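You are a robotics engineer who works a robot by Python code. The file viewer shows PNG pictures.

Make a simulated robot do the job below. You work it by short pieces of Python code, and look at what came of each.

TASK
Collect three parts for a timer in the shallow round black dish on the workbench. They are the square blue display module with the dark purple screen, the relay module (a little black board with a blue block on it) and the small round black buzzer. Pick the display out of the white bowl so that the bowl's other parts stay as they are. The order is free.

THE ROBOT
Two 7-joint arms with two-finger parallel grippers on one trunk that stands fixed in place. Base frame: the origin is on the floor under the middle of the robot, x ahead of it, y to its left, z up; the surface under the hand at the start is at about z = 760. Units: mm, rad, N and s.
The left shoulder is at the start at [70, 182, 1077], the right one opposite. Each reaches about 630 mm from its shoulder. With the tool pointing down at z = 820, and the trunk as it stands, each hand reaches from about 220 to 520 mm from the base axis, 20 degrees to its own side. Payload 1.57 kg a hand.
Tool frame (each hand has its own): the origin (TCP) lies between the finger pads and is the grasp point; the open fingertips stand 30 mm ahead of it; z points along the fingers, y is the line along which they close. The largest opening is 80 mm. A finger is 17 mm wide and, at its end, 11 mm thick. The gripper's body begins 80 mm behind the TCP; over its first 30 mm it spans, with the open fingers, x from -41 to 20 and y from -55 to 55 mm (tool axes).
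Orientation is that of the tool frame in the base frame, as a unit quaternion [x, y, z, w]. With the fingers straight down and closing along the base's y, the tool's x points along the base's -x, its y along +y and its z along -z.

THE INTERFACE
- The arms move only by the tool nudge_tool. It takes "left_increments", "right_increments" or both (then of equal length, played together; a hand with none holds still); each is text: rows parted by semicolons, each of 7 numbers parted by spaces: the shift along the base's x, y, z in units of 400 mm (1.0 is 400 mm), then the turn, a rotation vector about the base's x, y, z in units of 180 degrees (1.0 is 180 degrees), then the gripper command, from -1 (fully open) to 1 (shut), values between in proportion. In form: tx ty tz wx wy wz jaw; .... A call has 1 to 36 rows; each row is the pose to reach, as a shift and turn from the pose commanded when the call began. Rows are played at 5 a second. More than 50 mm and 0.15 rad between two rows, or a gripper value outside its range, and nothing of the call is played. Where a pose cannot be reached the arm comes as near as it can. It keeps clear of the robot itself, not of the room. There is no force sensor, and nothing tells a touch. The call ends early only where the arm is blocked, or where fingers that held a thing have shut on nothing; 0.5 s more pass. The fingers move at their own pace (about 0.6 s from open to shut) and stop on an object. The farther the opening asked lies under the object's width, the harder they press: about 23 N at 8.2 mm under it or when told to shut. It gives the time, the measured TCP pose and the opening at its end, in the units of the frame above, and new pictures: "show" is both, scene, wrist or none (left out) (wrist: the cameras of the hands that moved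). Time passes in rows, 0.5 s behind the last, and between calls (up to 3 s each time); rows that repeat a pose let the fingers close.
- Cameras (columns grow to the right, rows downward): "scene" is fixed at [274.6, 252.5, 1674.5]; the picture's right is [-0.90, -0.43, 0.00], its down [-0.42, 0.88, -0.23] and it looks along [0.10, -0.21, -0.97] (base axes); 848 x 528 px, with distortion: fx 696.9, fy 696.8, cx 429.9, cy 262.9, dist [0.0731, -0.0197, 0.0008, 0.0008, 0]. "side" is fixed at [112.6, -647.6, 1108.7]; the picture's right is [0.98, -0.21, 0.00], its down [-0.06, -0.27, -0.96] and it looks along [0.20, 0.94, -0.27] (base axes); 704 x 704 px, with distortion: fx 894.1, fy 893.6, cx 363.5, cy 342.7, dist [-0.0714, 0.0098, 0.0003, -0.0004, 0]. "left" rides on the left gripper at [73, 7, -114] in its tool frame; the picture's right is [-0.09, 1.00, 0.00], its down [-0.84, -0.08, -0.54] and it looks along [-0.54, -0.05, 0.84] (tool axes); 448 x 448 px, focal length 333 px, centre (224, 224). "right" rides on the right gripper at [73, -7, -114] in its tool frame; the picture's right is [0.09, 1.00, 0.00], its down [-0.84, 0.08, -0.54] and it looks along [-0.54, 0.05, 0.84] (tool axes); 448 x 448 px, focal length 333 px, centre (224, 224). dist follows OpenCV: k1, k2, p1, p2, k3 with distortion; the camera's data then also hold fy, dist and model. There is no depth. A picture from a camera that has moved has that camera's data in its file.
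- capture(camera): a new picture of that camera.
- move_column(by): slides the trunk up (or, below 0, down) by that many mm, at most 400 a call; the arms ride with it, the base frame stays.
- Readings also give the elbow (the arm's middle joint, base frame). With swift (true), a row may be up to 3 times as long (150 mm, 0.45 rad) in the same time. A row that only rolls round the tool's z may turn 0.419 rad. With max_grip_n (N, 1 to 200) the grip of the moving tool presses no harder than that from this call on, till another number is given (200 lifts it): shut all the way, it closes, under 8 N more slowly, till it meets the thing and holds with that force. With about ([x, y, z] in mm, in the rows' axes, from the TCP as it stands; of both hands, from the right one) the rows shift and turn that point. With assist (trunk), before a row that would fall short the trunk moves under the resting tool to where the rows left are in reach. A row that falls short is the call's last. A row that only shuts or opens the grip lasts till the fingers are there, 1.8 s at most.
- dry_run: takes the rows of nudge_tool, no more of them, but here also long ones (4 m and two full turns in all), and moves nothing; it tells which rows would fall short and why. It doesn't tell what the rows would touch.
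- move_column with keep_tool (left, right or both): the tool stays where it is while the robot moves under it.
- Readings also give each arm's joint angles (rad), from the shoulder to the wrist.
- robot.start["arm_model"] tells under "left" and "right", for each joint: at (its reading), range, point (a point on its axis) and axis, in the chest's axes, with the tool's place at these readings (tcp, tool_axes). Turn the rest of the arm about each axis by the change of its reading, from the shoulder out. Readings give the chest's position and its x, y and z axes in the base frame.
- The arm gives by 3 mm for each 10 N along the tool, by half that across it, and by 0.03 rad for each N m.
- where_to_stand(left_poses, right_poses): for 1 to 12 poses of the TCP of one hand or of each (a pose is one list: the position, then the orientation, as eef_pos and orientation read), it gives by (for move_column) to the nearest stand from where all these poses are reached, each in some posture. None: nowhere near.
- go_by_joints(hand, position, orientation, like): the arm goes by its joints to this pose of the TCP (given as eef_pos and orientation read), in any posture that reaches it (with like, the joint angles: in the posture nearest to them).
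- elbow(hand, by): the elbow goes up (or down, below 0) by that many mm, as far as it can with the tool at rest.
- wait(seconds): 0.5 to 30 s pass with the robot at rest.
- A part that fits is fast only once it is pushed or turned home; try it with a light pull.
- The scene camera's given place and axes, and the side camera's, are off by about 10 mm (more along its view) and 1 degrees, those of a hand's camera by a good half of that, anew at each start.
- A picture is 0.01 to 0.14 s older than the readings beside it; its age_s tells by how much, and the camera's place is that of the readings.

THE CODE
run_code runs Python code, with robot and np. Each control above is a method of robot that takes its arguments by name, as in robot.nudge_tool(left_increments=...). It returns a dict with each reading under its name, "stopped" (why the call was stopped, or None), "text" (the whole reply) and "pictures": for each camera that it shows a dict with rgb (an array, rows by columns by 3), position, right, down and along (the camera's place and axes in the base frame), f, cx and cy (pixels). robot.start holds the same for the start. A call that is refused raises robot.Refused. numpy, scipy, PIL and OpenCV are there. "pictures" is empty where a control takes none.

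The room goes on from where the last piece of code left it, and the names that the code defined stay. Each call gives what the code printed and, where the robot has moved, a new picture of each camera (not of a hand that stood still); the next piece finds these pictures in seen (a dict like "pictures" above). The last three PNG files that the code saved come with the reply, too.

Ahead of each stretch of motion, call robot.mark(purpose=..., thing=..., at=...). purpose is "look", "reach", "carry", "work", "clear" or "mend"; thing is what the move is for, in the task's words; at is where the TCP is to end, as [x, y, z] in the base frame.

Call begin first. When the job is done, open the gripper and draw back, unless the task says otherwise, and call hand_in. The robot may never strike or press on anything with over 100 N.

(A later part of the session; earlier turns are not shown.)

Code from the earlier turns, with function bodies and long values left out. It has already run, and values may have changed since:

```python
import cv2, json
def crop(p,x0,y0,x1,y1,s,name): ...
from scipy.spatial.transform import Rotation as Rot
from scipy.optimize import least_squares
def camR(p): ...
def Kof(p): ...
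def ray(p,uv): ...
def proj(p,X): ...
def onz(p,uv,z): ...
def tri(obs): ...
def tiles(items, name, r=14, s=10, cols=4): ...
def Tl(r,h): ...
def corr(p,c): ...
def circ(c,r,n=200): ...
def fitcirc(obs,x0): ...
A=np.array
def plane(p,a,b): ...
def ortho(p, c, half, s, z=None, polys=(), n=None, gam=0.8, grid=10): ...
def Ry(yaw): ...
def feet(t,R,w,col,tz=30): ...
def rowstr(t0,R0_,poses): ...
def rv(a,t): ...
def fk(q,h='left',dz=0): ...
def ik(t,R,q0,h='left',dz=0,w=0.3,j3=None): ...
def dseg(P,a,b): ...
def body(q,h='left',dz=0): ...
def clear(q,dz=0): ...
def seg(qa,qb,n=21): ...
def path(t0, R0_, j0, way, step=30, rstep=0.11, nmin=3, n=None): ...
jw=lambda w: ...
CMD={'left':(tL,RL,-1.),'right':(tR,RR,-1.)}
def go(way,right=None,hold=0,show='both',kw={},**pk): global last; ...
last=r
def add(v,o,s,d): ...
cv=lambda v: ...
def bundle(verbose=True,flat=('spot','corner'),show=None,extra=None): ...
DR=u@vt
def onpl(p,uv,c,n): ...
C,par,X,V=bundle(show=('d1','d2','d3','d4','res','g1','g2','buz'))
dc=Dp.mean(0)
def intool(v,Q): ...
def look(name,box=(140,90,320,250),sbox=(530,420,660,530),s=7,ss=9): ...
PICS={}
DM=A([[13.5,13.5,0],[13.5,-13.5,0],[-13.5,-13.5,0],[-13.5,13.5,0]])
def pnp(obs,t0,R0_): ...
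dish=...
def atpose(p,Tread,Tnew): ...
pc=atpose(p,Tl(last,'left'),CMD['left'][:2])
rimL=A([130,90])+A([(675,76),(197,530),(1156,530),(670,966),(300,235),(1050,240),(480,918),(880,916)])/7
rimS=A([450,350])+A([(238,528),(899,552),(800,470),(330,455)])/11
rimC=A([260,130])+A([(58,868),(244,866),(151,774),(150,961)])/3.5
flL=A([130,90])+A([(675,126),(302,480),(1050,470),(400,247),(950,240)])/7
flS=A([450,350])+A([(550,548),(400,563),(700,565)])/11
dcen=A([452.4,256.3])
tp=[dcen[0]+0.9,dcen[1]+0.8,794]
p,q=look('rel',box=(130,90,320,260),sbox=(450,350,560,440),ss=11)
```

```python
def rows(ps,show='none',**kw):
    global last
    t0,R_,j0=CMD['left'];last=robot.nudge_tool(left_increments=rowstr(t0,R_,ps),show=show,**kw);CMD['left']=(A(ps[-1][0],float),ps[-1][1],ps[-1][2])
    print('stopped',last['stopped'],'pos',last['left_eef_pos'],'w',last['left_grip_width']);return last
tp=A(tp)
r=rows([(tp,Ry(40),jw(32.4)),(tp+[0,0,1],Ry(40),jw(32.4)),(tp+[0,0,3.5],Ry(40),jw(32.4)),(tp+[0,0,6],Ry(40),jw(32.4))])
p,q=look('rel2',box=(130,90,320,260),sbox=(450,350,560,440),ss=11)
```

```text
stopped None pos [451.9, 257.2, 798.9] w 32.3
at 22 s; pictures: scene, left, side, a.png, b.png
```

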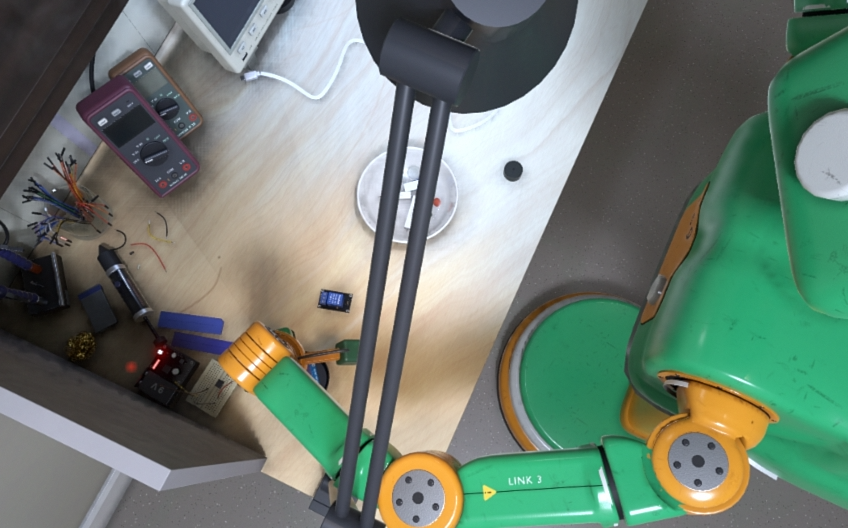

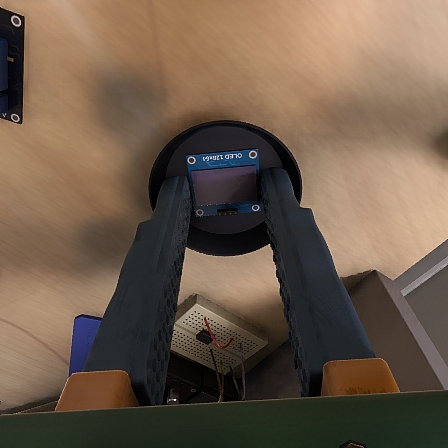

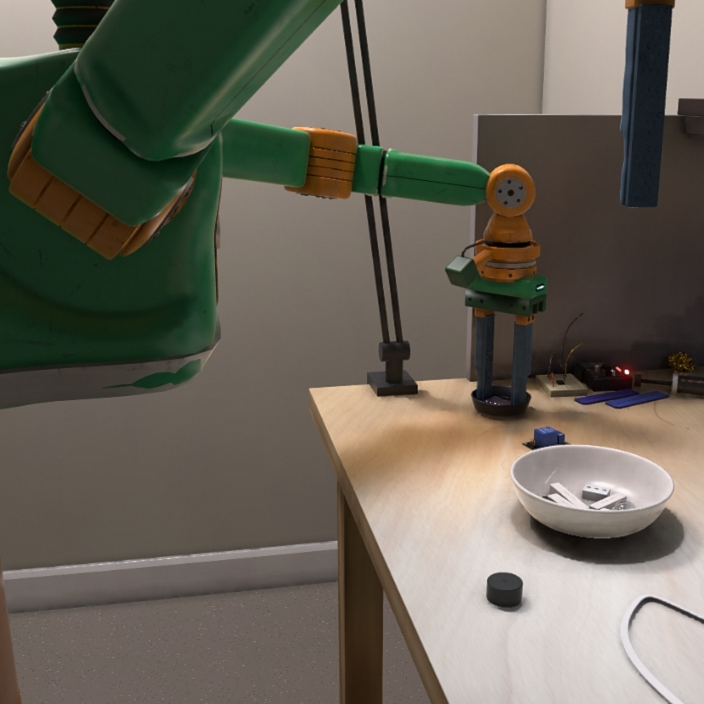

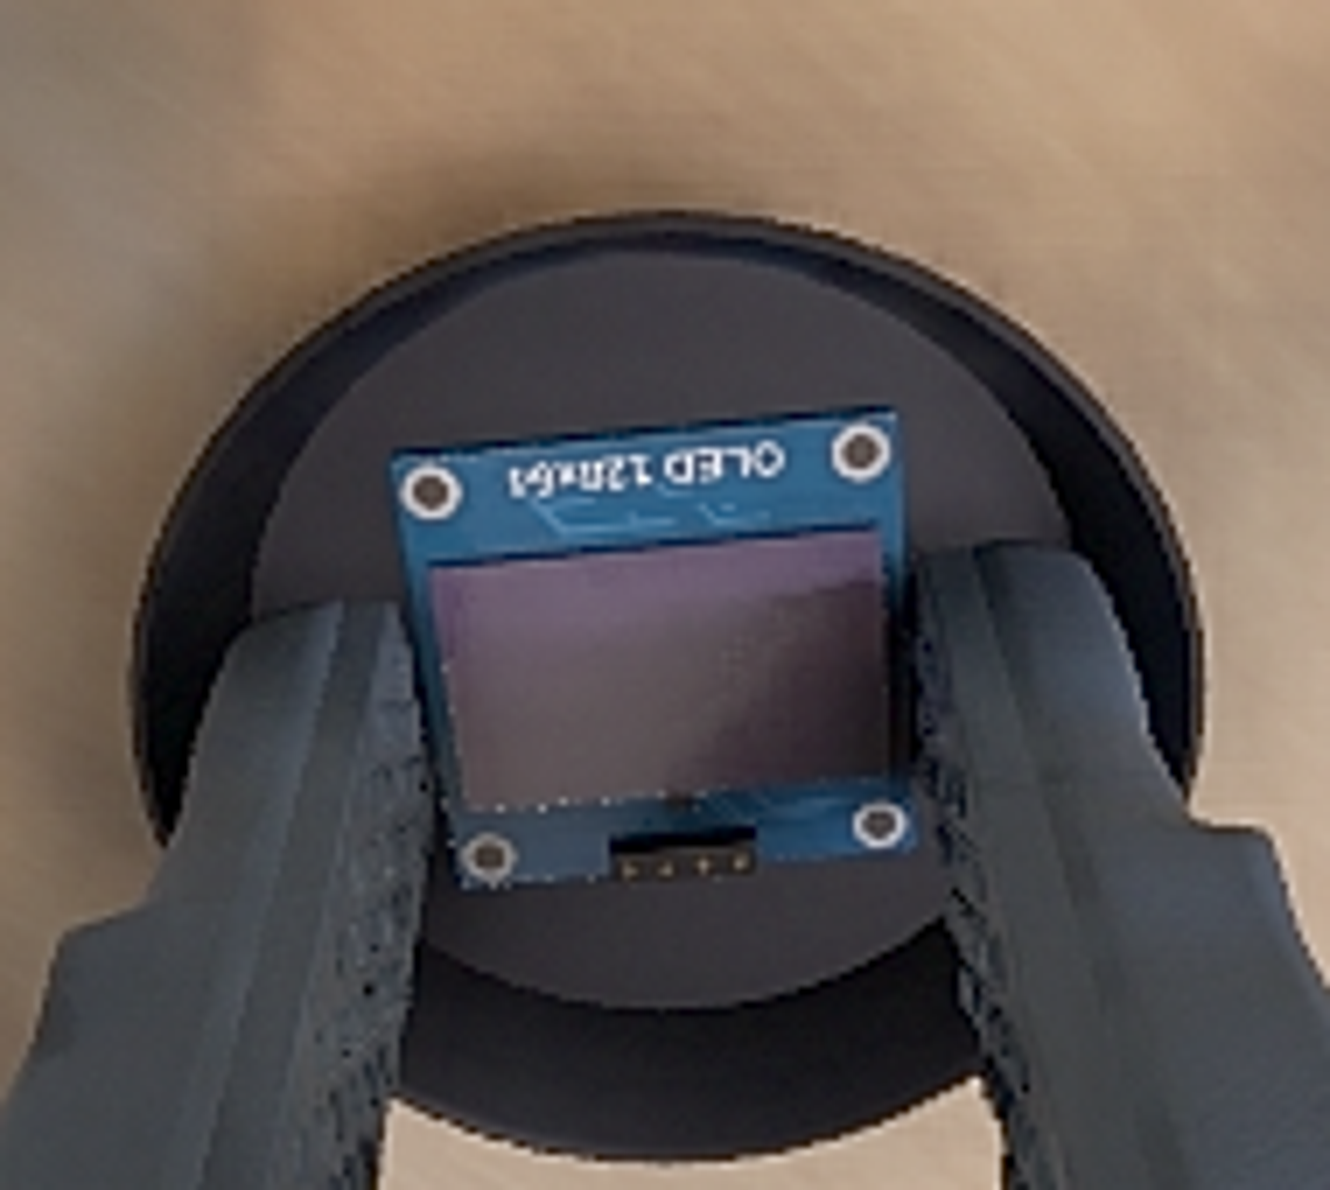

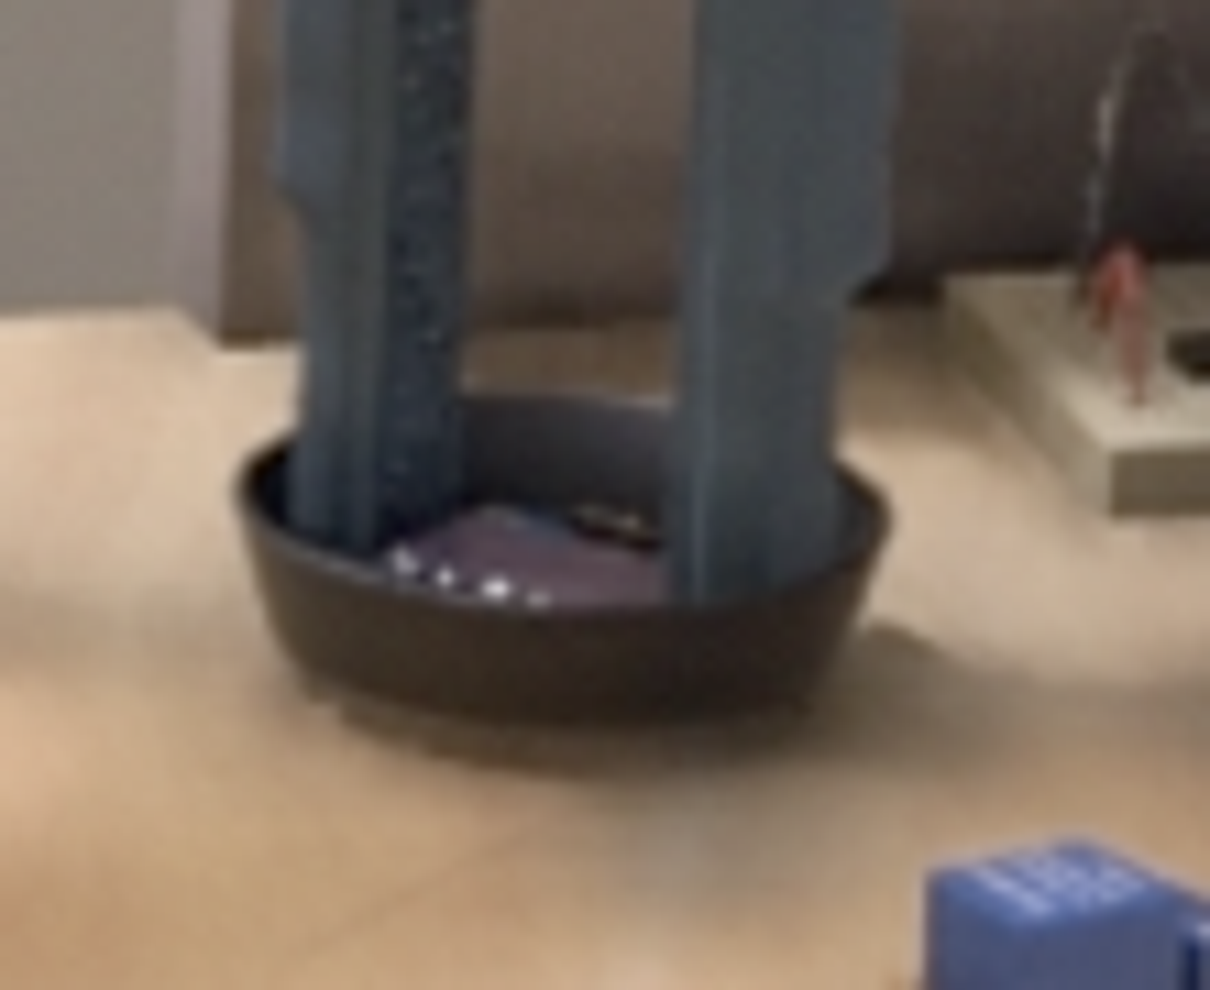

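```python
robot.mark(purpose='mend',thing='black dish',at=(tp+[0,0,6]).tolist())
r=rows([(tp+[0,0,3],Ry(40),jw(32.4)),(tp,Ry(40),jw(32.4))])
r=rows([(tp,Ry(40),1),(tp+[0,0,3],Ry(40),1),(tp+[0,0,6.5],Ry(40),1)])
p,q=look('rel3',box=(130,90,320,260),sbox=(450,350,560,440),ss=11)
```

```text
stopped None pos [454.3, 257.8, 795.2] w 32.3
stopped None pos [454.3, 256.4, 800.0] w 31.8
at 24 s; pictures: scene, side, a.png, b.png
```

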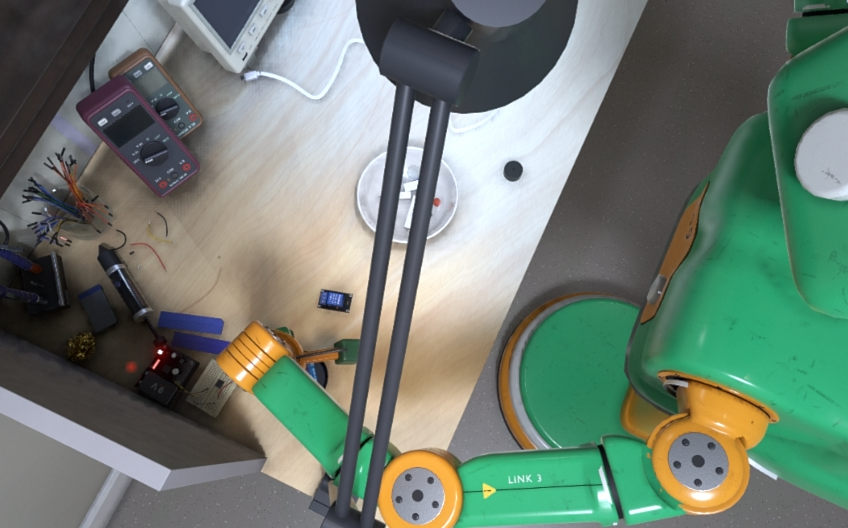

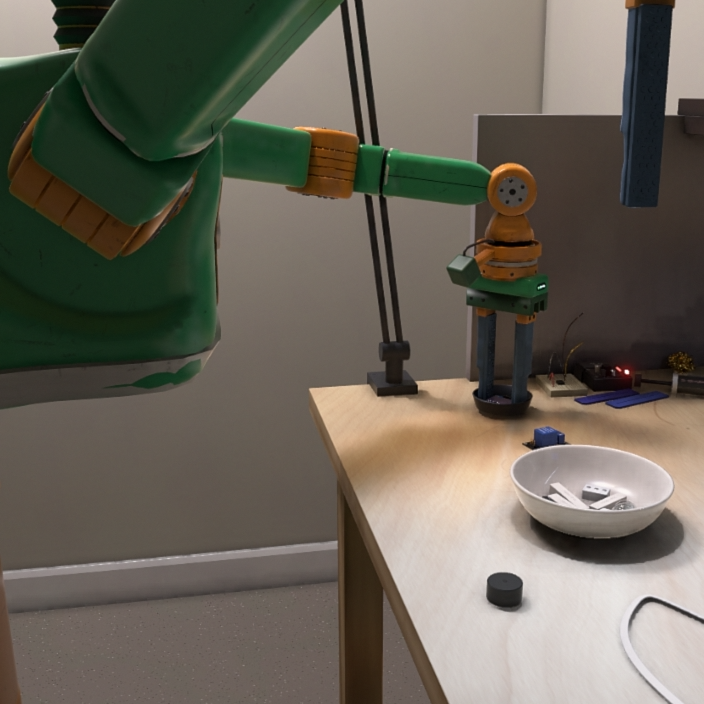

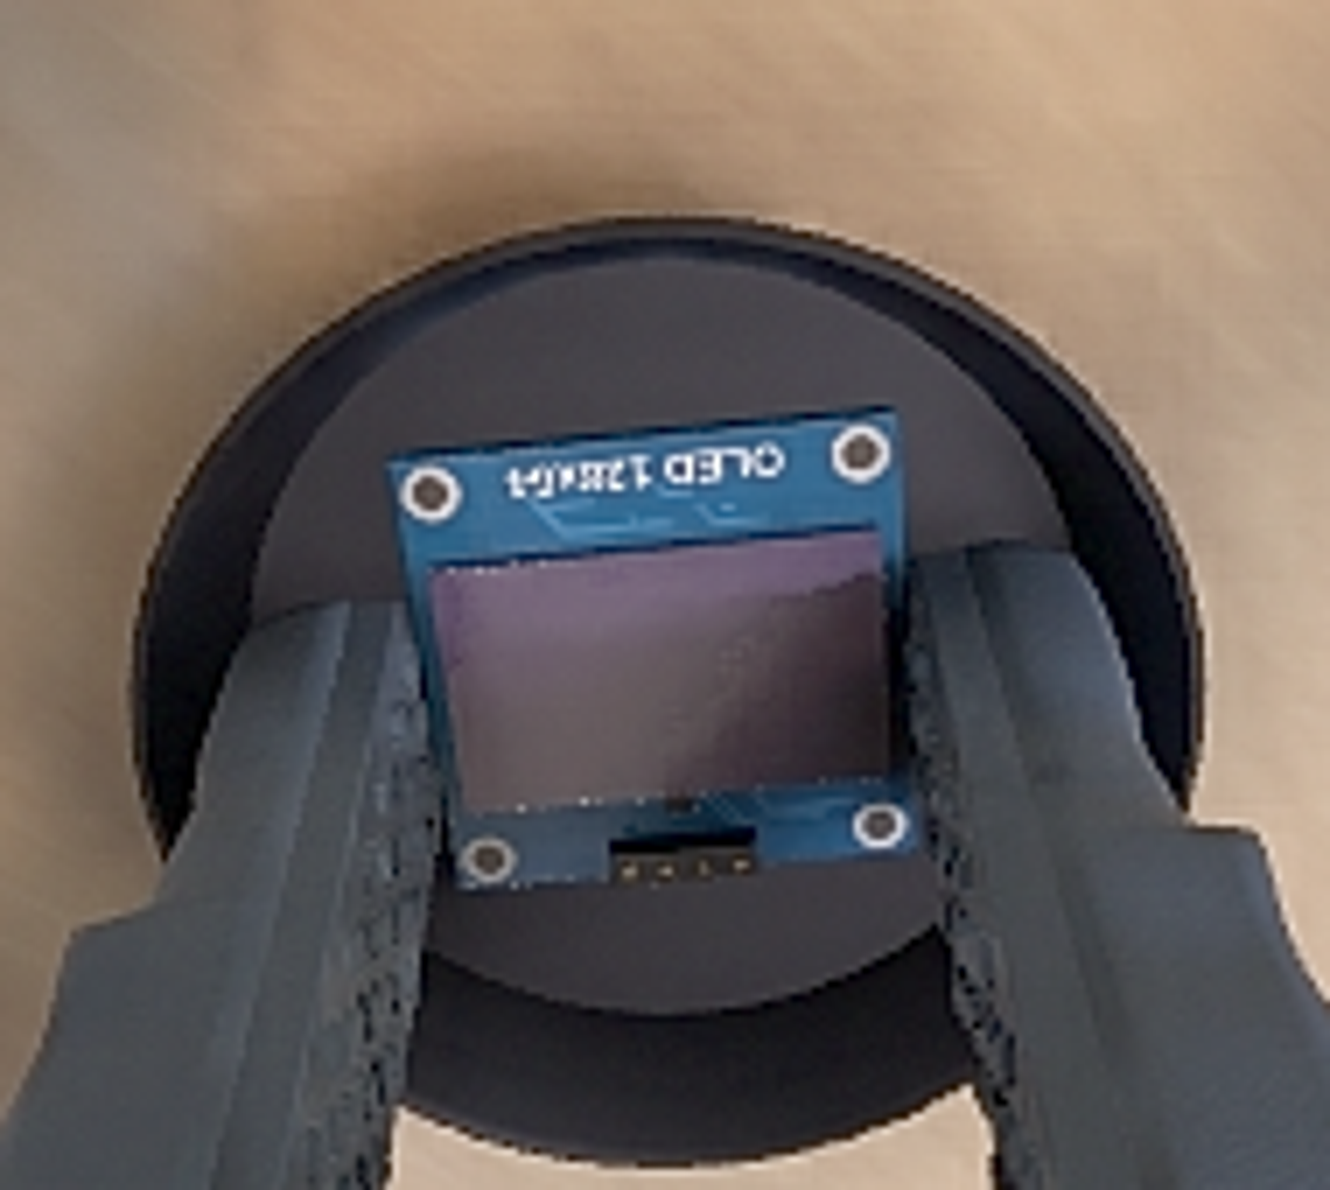

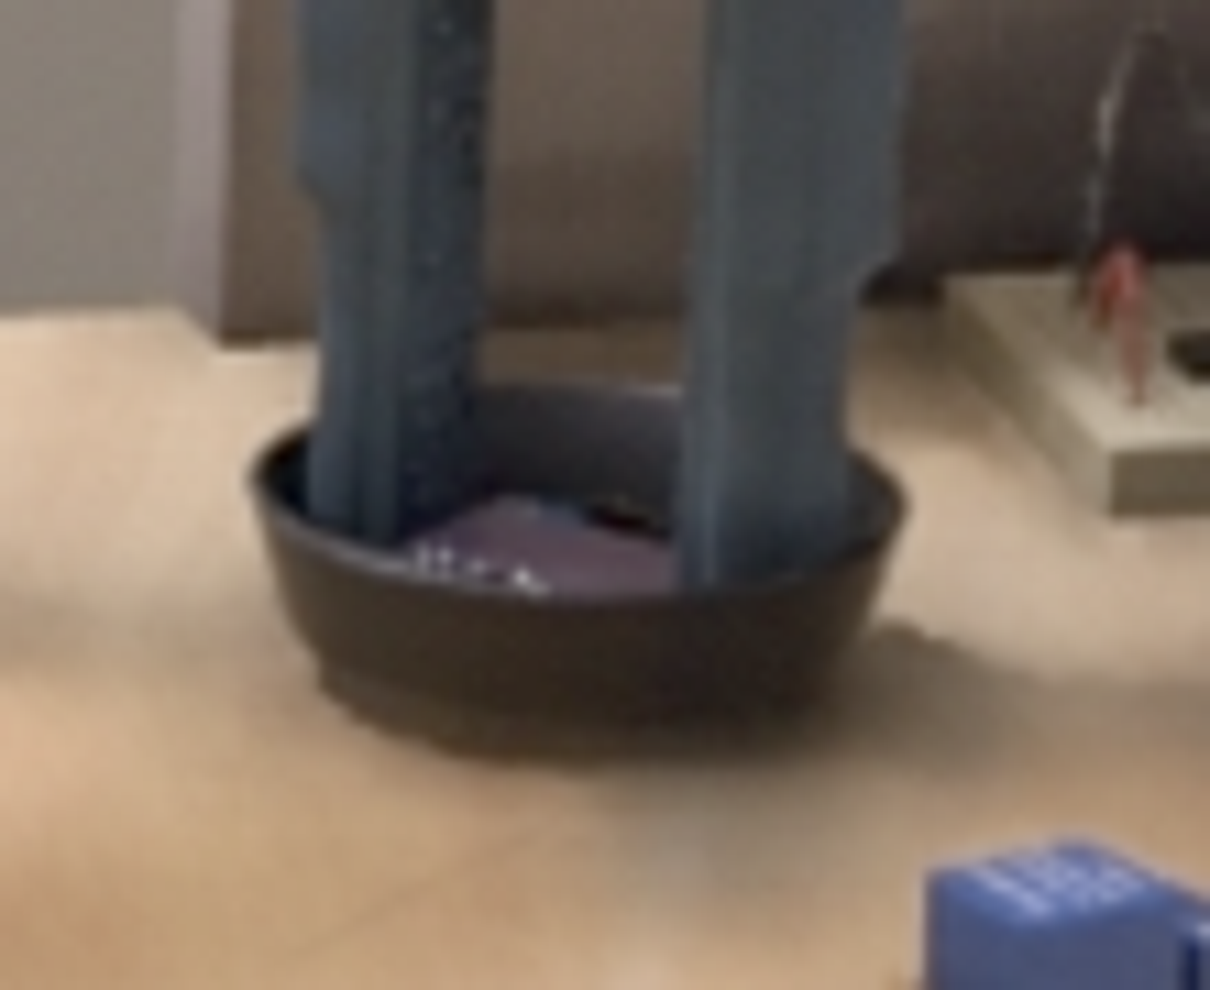

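```python
robot.mark(purpose='mend',thing='black dish',at=(tp+[0,0,1.5]).tolist())
r=rows([(tp+[0,0,4],Ry(40),1),(tp+[0,0,1.5],Ry(40),1)])
r=rows([(tp+[0,0,1.5],Ry(40),1)],max_grip_n=20)
p,q=look('rel4',box=(130,90,320,260),sbox=(450,350,560,440),ss=11)
```

```text
stopped None pos [453.5, 257.1, 795.2] w 31.8
stopped None pos [453.5, 256.9, 795.3] w 30.9
at 25 s; pictures: scene, left, side, a.png, b.png
```

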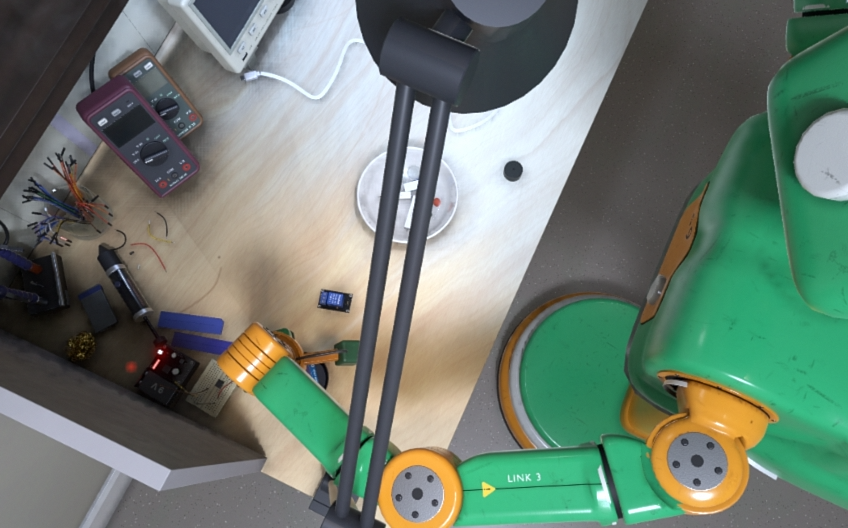

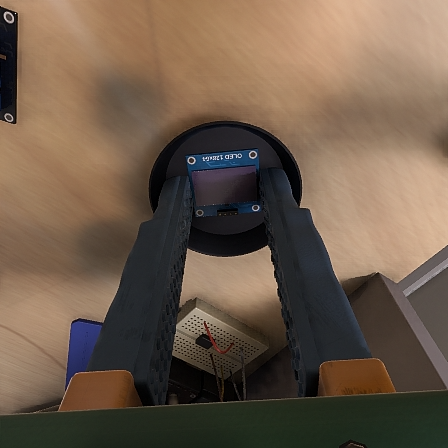

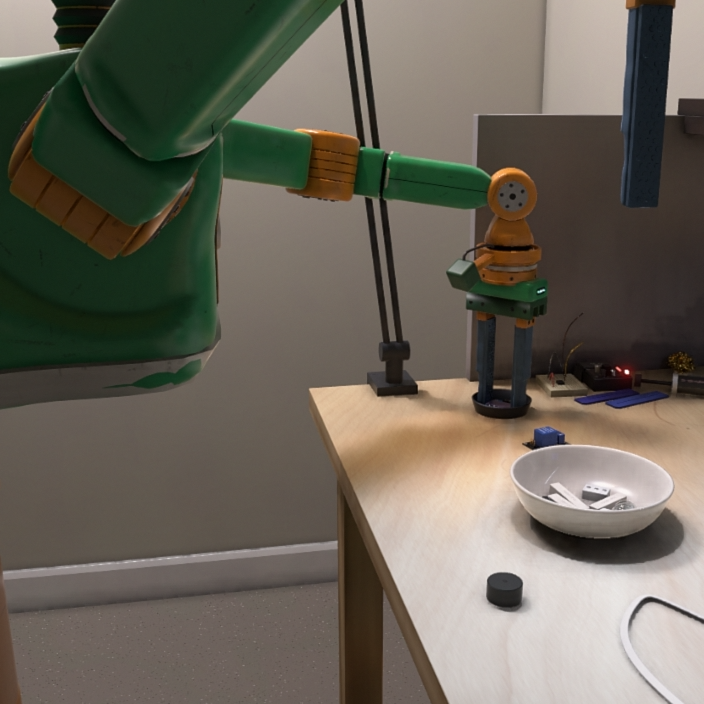

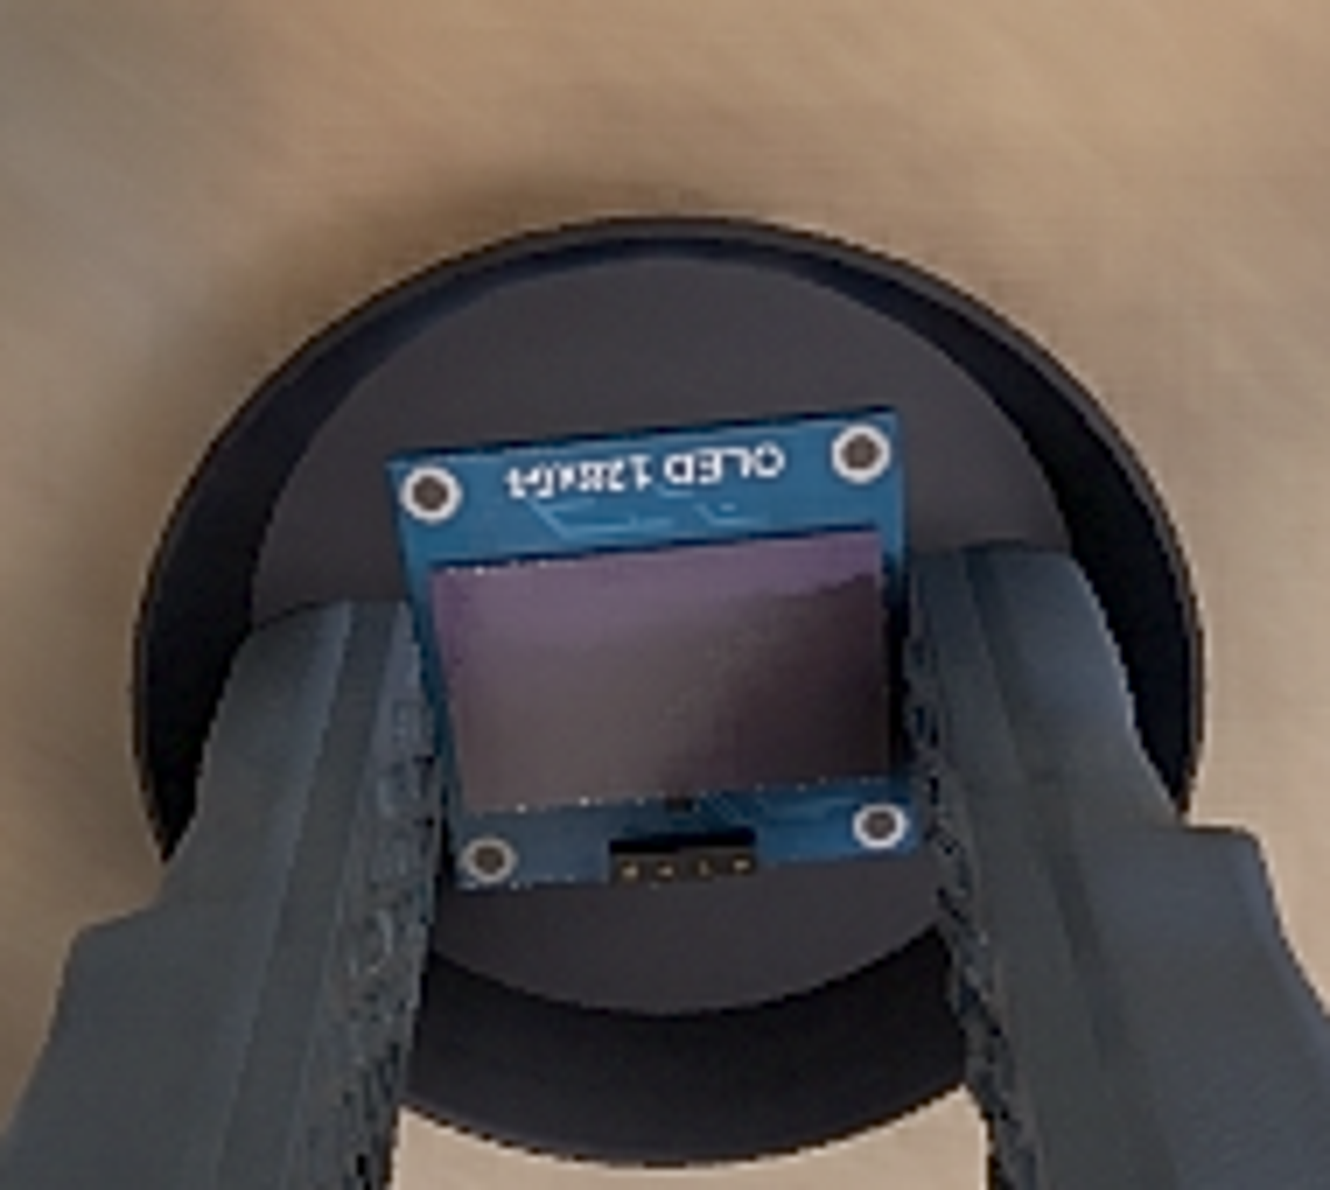

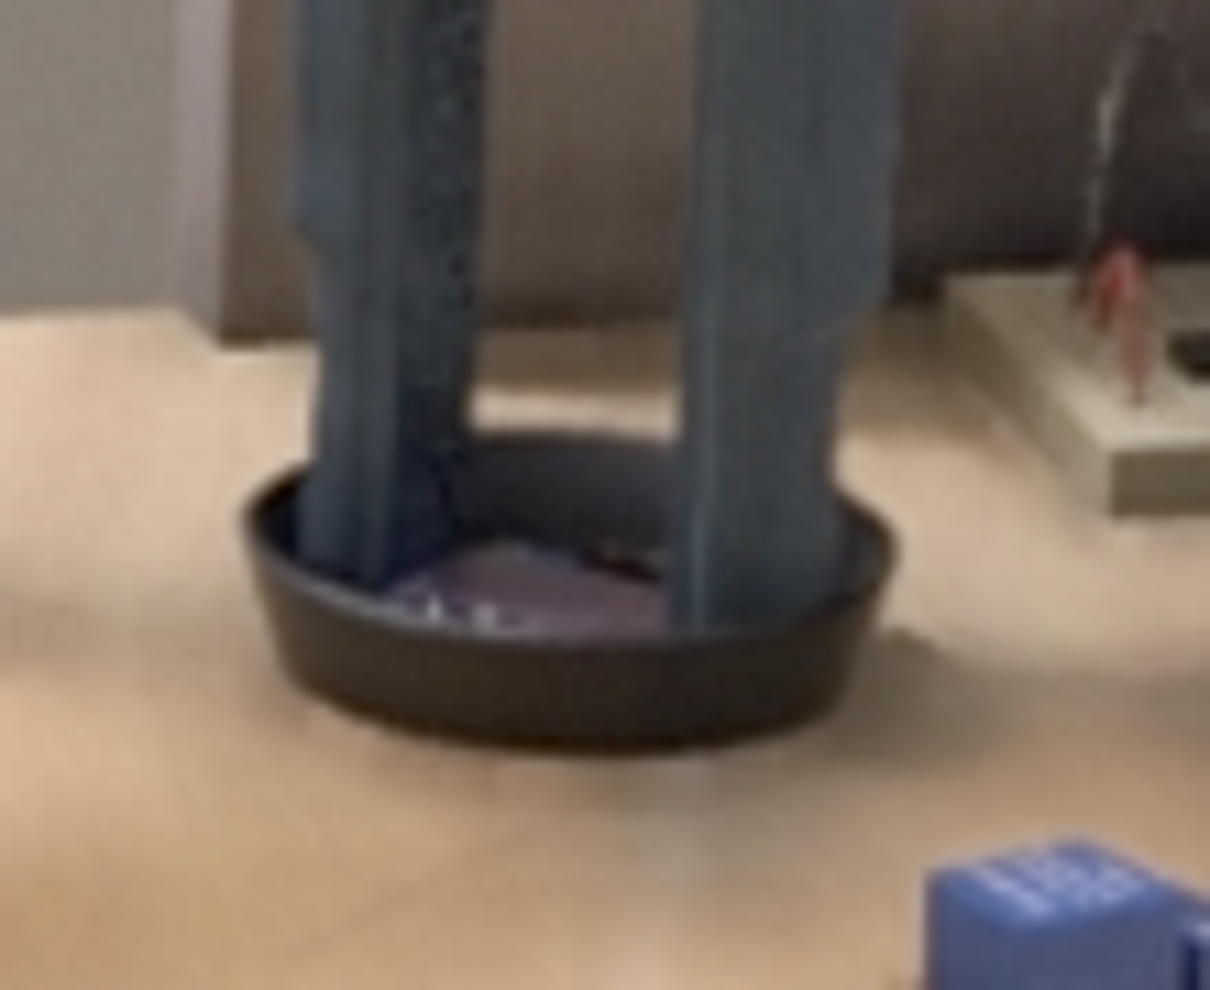

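```python
def shift(a,b,box):
    x0,y0,x1,y1=box;g=lambda p:cv2.GaussianBlur(np.log(np.asarray(p['rgb']).astype(np.float32).mean(2)+10),(0,0),0.8)
    Wm=np.float32([[1,0,x0],[0,1,y0]])
    try: cc,Wm=cv2.findTransformECC(g(a)[y0:y1,x0:x1],g(b),Wm,cv2.MOTION_TRANSLATION,(3,100,1e-5),None,1)
    except Exception: return None
    return (Wm[:,2]-[x0,y0]).round(2)
for n in('rel','rel2','rel3','rel4'):
    print(n,'Lbase',shift(PICS['dish'][0],PICS[n][0],(115,366,142,400)),'Rbase',shift(PICS['dish'][0],PICS[n][0],(312,354,340,390)),'disp',shift(PICS['dish'][0],PICS[n][0],(192,151,256,168)),'dishL',shift(PICS['rel'][0],PICS[n][0],(146,128,186,180)),'dishR',shift(PICS['rel'][0],PICS[n][0],(264,125,306,166)))
T0=(np.zeros(3),Ry(0))
for n,rim,fl,hol in[('rel4',[(670,215),(130,700),(1206,690),(670,1167),(430,1121),(930,1107)],[(670,258),(670,1016),(250,610),(1066,540),(460,966),(920,938)],[(860,454),(431,494),(488,859),(880,825)])]:
    pt=atpose(corr(PICS[n][0],C['left']),PICS[n][2],T0);U=lambda a:A([130,90])+A(a)/7
    for uv,rad,z0 in((rim,34.05,-20),(fl,28.14,-32)):
        f=lambda x:[cv2.pointPolygonTest(proj(pt,circ(x,rad,2000)).astype(np.float32),tuple(map(float,u)),True) for u in U(uv)]
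        s=least_squares(lambda x:f(x-100),A([0,0,z0])+100.,diff_step=1e-4);print(rad,(s.x-100)@Ry(0),s.fun.round(1))
    a,B,e=pnp([(pt,DM,U(hol))],A([0,0,-29.]),Ry(0));print(a@Ry(0),np.degrees(Rot.from_matrix(Ry(0).T@B).as_rotvec()),e)
```

```text
rel Lbase [-2.08  0.26] Rbase [ 2.09 -0.01] disp [ 0.05 -0.06] dishL [0. 0.] dishR [0. 0.]
rel2 Lbase [-2.36  0.21] Rbase [ 2.31 -0.03] disp [ 0.04 -0.04] dishL [ 0.01 -0.01] dishR [-0.08 -0.05]
rel3 Lbase [0.14 0.28] Rbase [-0.18  0.22] disp [-0.03  0.22] dishL [0.06 0.76] dishR [-0.03  0.63]
rel4 Lbase [1.06 0.24] Rbase [-1.05  0.08] disp [-0.02  0.22] dishL [0.15 0.71] dishR [-0.12  0.42]
34.05 [-0.76  0.06 21.97] [ 0.   0.  -0.   0.2 -0.2 -0. ]
28.14 [-0.72 -0.05 32.67] [-0.4 -0.2  0.3  0.4  0.1 -0.3]
[ 1.76  0.14 28.89] [ 0.33  0.13 -0.11] [ 0.1 -0.  -0.1  0.   0.1 -0.  -0.1  0. ]
at 25 s; pictures: none, as the robot has not moved
```

```python
pl=corr(PICS['lift'][0],C['left'])
# refine that picture's place on the cap and the small resistor
UL=lambda a:A([140,90])+A(a)/7;US=lambda a:A([530,420])+A(a)/9
a,B,e=pnp([(V['sd'],DM[[0,1,3]],US([(393,486),(672,537),(457,346)])),(pl,DM,UL([(792,456),(360,493),(419,862),(810,828)]))],dc+[0,0,15],DR);print(a,e)
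for nm,u,v in(('near-left top',(672,412),(478,630)),('near-right top',(355,432),(700,668))):
    Q,e=tri([(pl,UL(u)),(V['sd'],US(v))]);print(nm,Q,(Q-dc)@DR,e)
crop(dict(rgb=255*(np.asarray(PICS['lift'][0]['rgb'])/255.)**0.5),175,125,255,170,14,'a.png')
crop(PICS['dish'][1],570,470,630,515,18,'b.png')
```

```text
[450.14  14.05 792.8 ] [ 0.6  0.   0.8 -0.5  0.8 -0.3 -0.1 -0.3  0.9 -0.1  0.3 -0.2 -0.1  0. ]
near-left top [440.38  11.13 774.45] [5.75 4.56 2.68] [array([-0.3,  0.1]), array([-0.2,  0. ])]
near-right top [457.18  -2.98 775.26] [  6.73 -17.35   1.91] [array([ 0.1, -0. ]), array([ 0.1, -0. ])]
at 25 s; pictures: a.png, b.png
```

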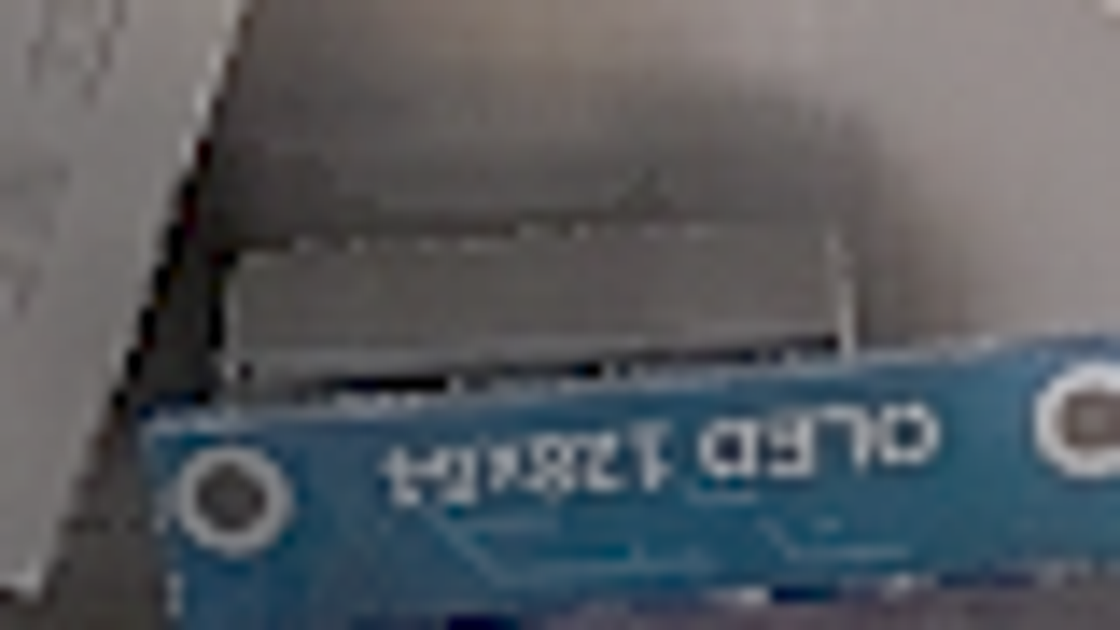

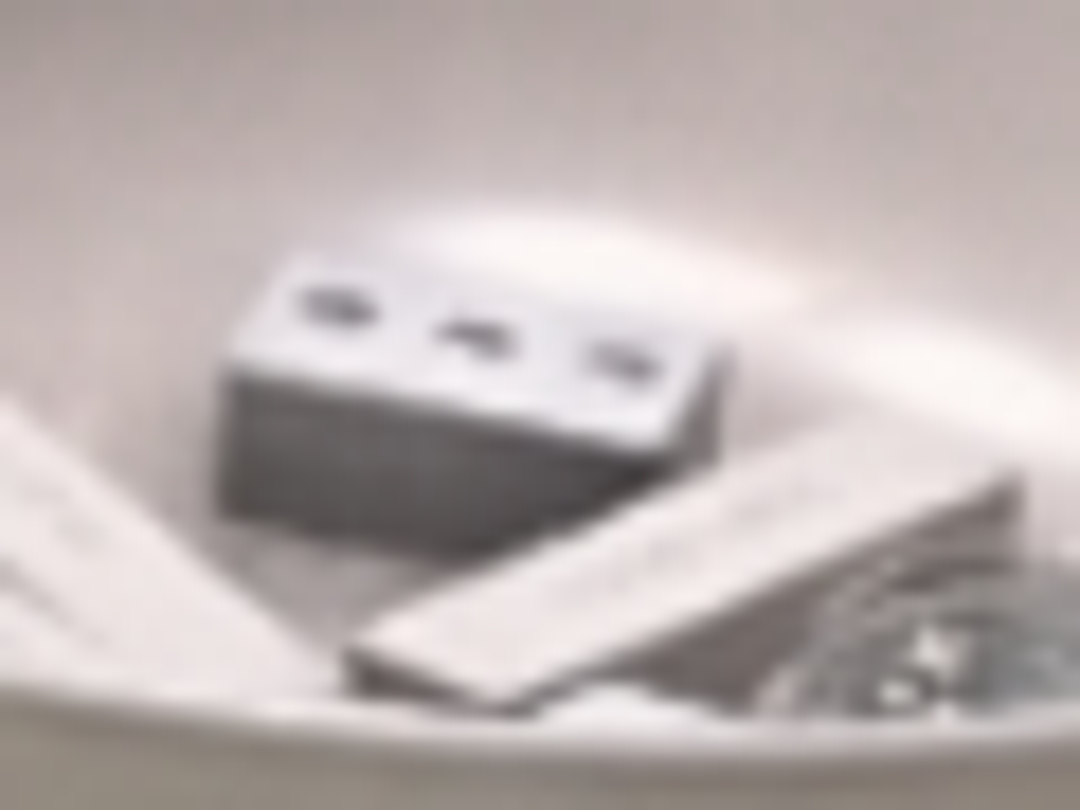

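```python
robot.mark(purpose='mend',thing='display module',at=(tp+[0,0,1.5]).tolist())
r=rows([(tp+[0,0,1.5],Ry(40),jw(38.5))])
p,q=look('rel5',box=(130,90,320,260),sbox=(450,350,560,440),ss=11)
def rep(n): print(n,'Lbase',shift(PICS['dish'][0],PICS[n][0],(115,366,142,400)),'Rbase',shift(PICS['dish'][0],PICS[n][0],(312,354,340,390)),'disp',shift(PICS['dish'][0],PICS[n][0],(192,151,256,168)),'dishL',shift(PICS['rel'][0],PICS[n][0],(146,128,186,180)),'dishR',shift(PICS['rel'][0],PICS[n][0],(264,125,306,166)))
rep('rel5')
```

```text
stopped None pos [453.5, 256.7, 795.4] w 33.9
rel5 Lbase [-5.48  0.45] Rbase [ 5.91 -0.44] disp [-0.3  -0.36] dishL [0.18 0.28] dishR [-0.42  0.37]
at 31 s; pictures: scene, side, a.png, b.png
```

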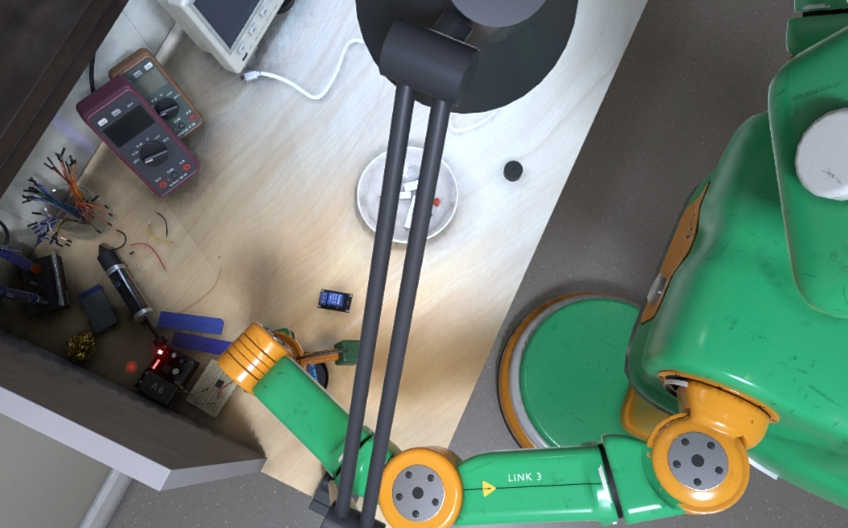

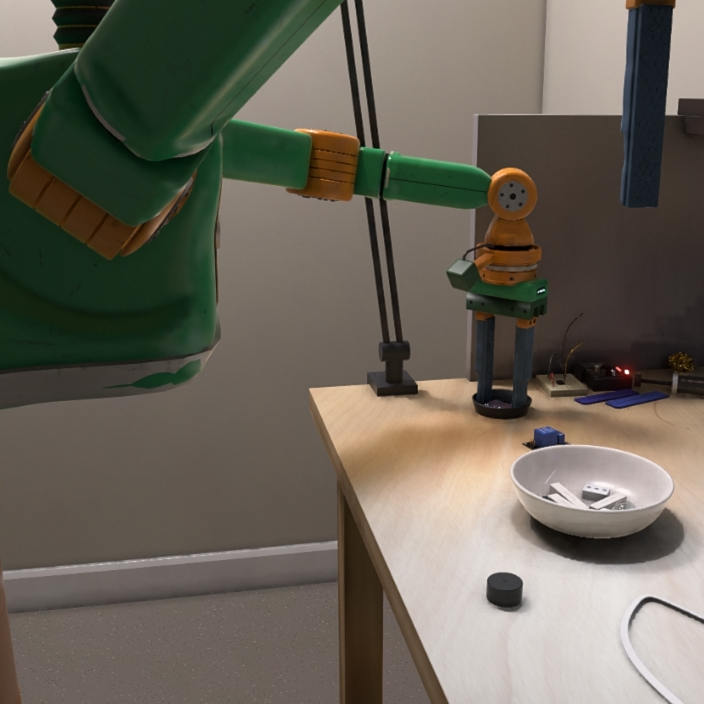

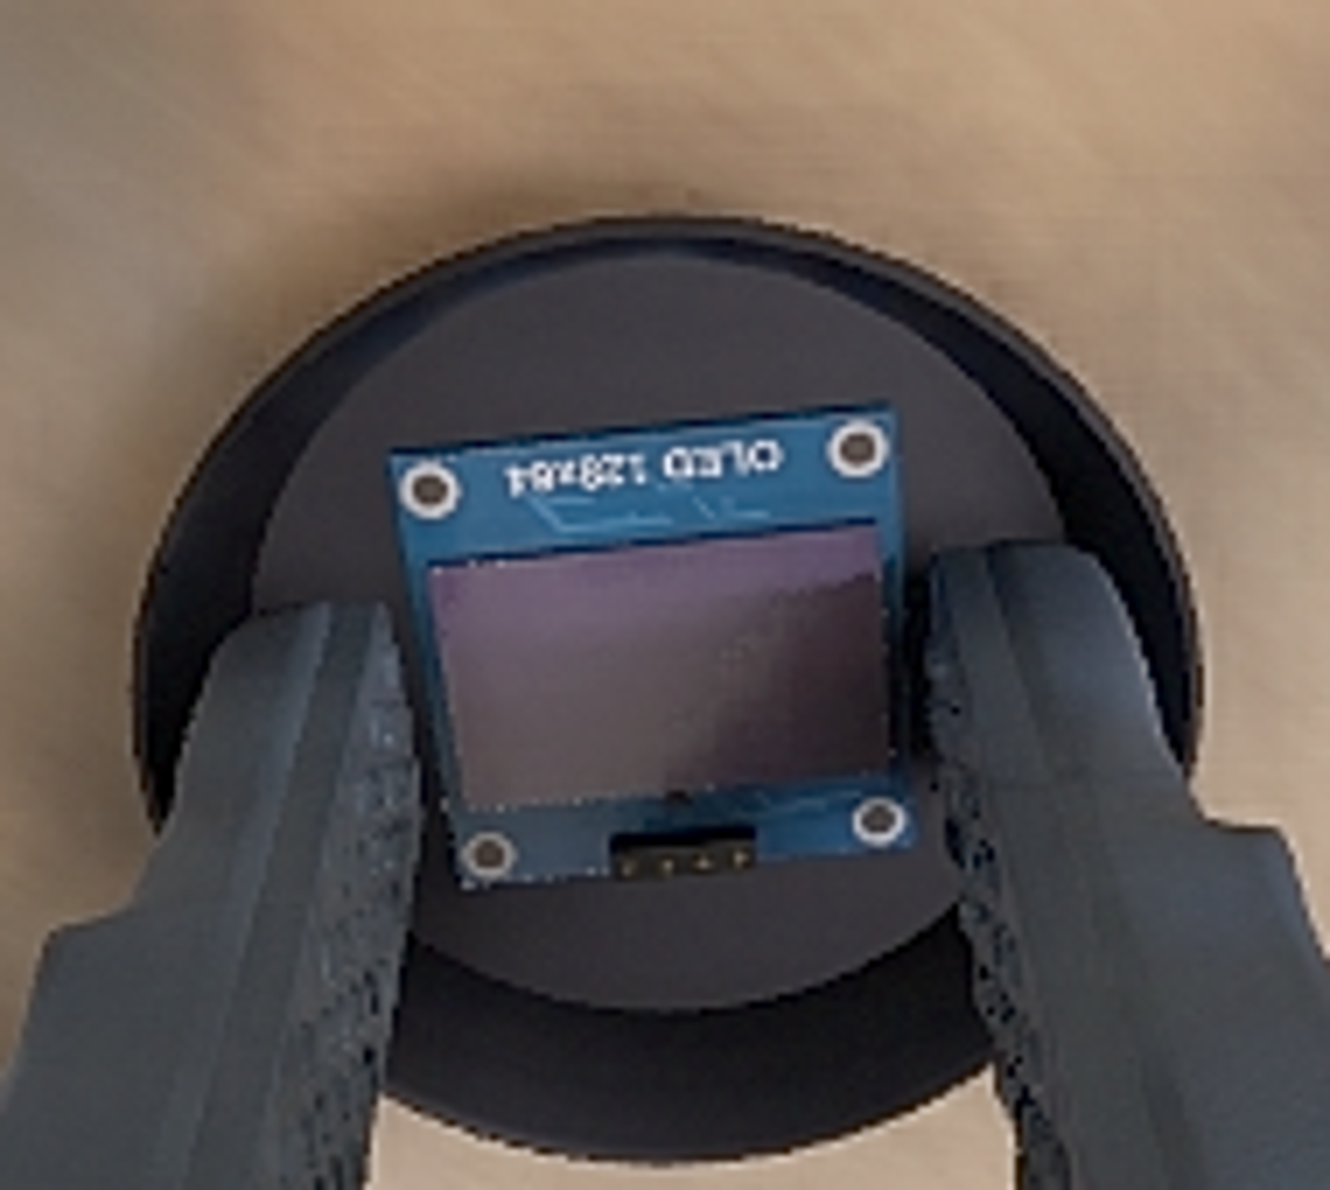

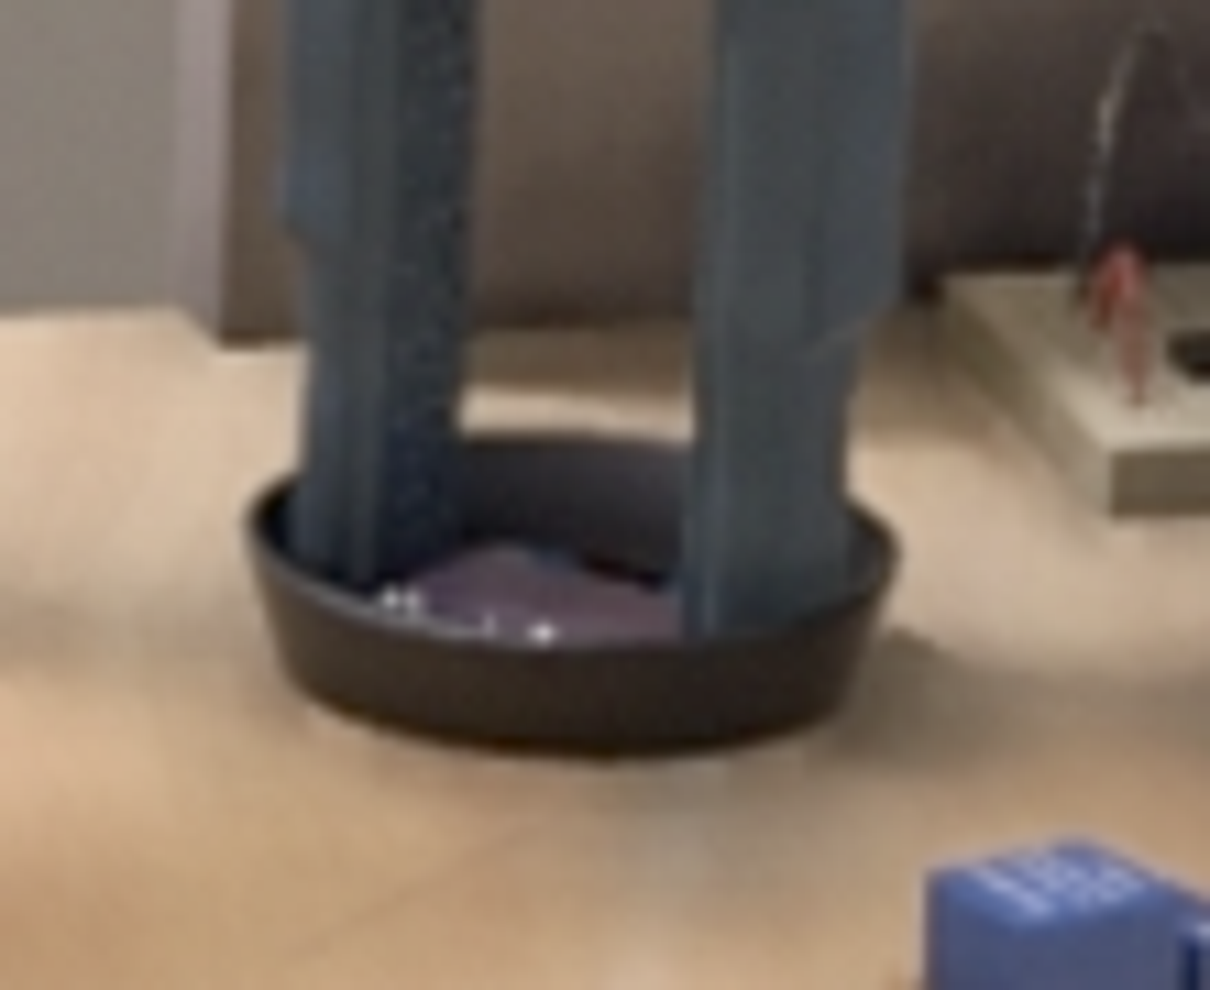

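```python
t1=tp+[0,0,1.5];R1_=Ry(40);pv=A([17.7,0,30.5]);PV=t1+R1_@pv
def tilt(th,dz):
    R=R1_@Rot.from_euler('y',-th,degrees=True).as_matrix();return PV+[0,0,dz]-R@pv,R
tt,RT=tilt(19,-1.2);print(tt,tt+RT@[8.5,0,30],tt+RT@[-8.5,0,30],t1+R1_@[8.5,0,30])
ps=[(t1,R1_,1)]+[(*tilt(th,dz),1) for th,dz in[(1.5,-.3),(4,-.7),(7.5,-1),(11,-1.2),(14.5,-1.2),(17.5,-1.2),(19,-1.2)]]
qq=A(last['left_joint angles'])
for t,R,_ in ps[::2]+[ps[-1]]:
    qq,e=ik(t,R,qq);print(qq,clear(qq)[0])
assert (tt+RT@[8.5,0,30])[2]>(t1+R1_@[8.5,0,30])[2]
print(robot.dry_run(left_increments=rowstr(t1,R1_,ps))['text'])
robot.mark(purpose='mend',thing='black dish',at=tt.round(1).tolist())
r=rows(ps)
p,q=look('rel6',box=(130,90,320,260),sbox=(450,350,560,440),ss=11);rep('rel6')
```

```text
[444.95 250.1  798.4 ] [446.28 251.21 767.27] [458.59 261.54 772.8 ] [446.79 251.64 765.5 ]
[ 1.34  0.62 -1.46  0.9   1.44 -1.44  0.98] 2.9847587587645847
[ 1.33  0.68 -1.48  1.08  1.37 -1.41  1.11] 1.4375637375227512
[ 1.33  0.76 -1.51  1.32  1.24 -1.37  1.3 ] 2.9627184613061104
[ 1.32  0.8  -1.54  1.5   1.09 -1.37  1.47] 9.494723859656112
[ 1.31  0.8  -1.54  1.53  1.06 -1.37  1.5 ] 11.459596900363827
every row is in reach
stopped None pos [444.3, 249.7, 799.5] w 31.1
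rel6 Lbase [1.13 0.51] Rbase [-0.97  0.33] disp [-0.29  0.21] dishL [ 0.24 11.4 ] dishR [-13.64  -5.05]
at 33 s; pictures: scene, left, side, a.png, b.png
```

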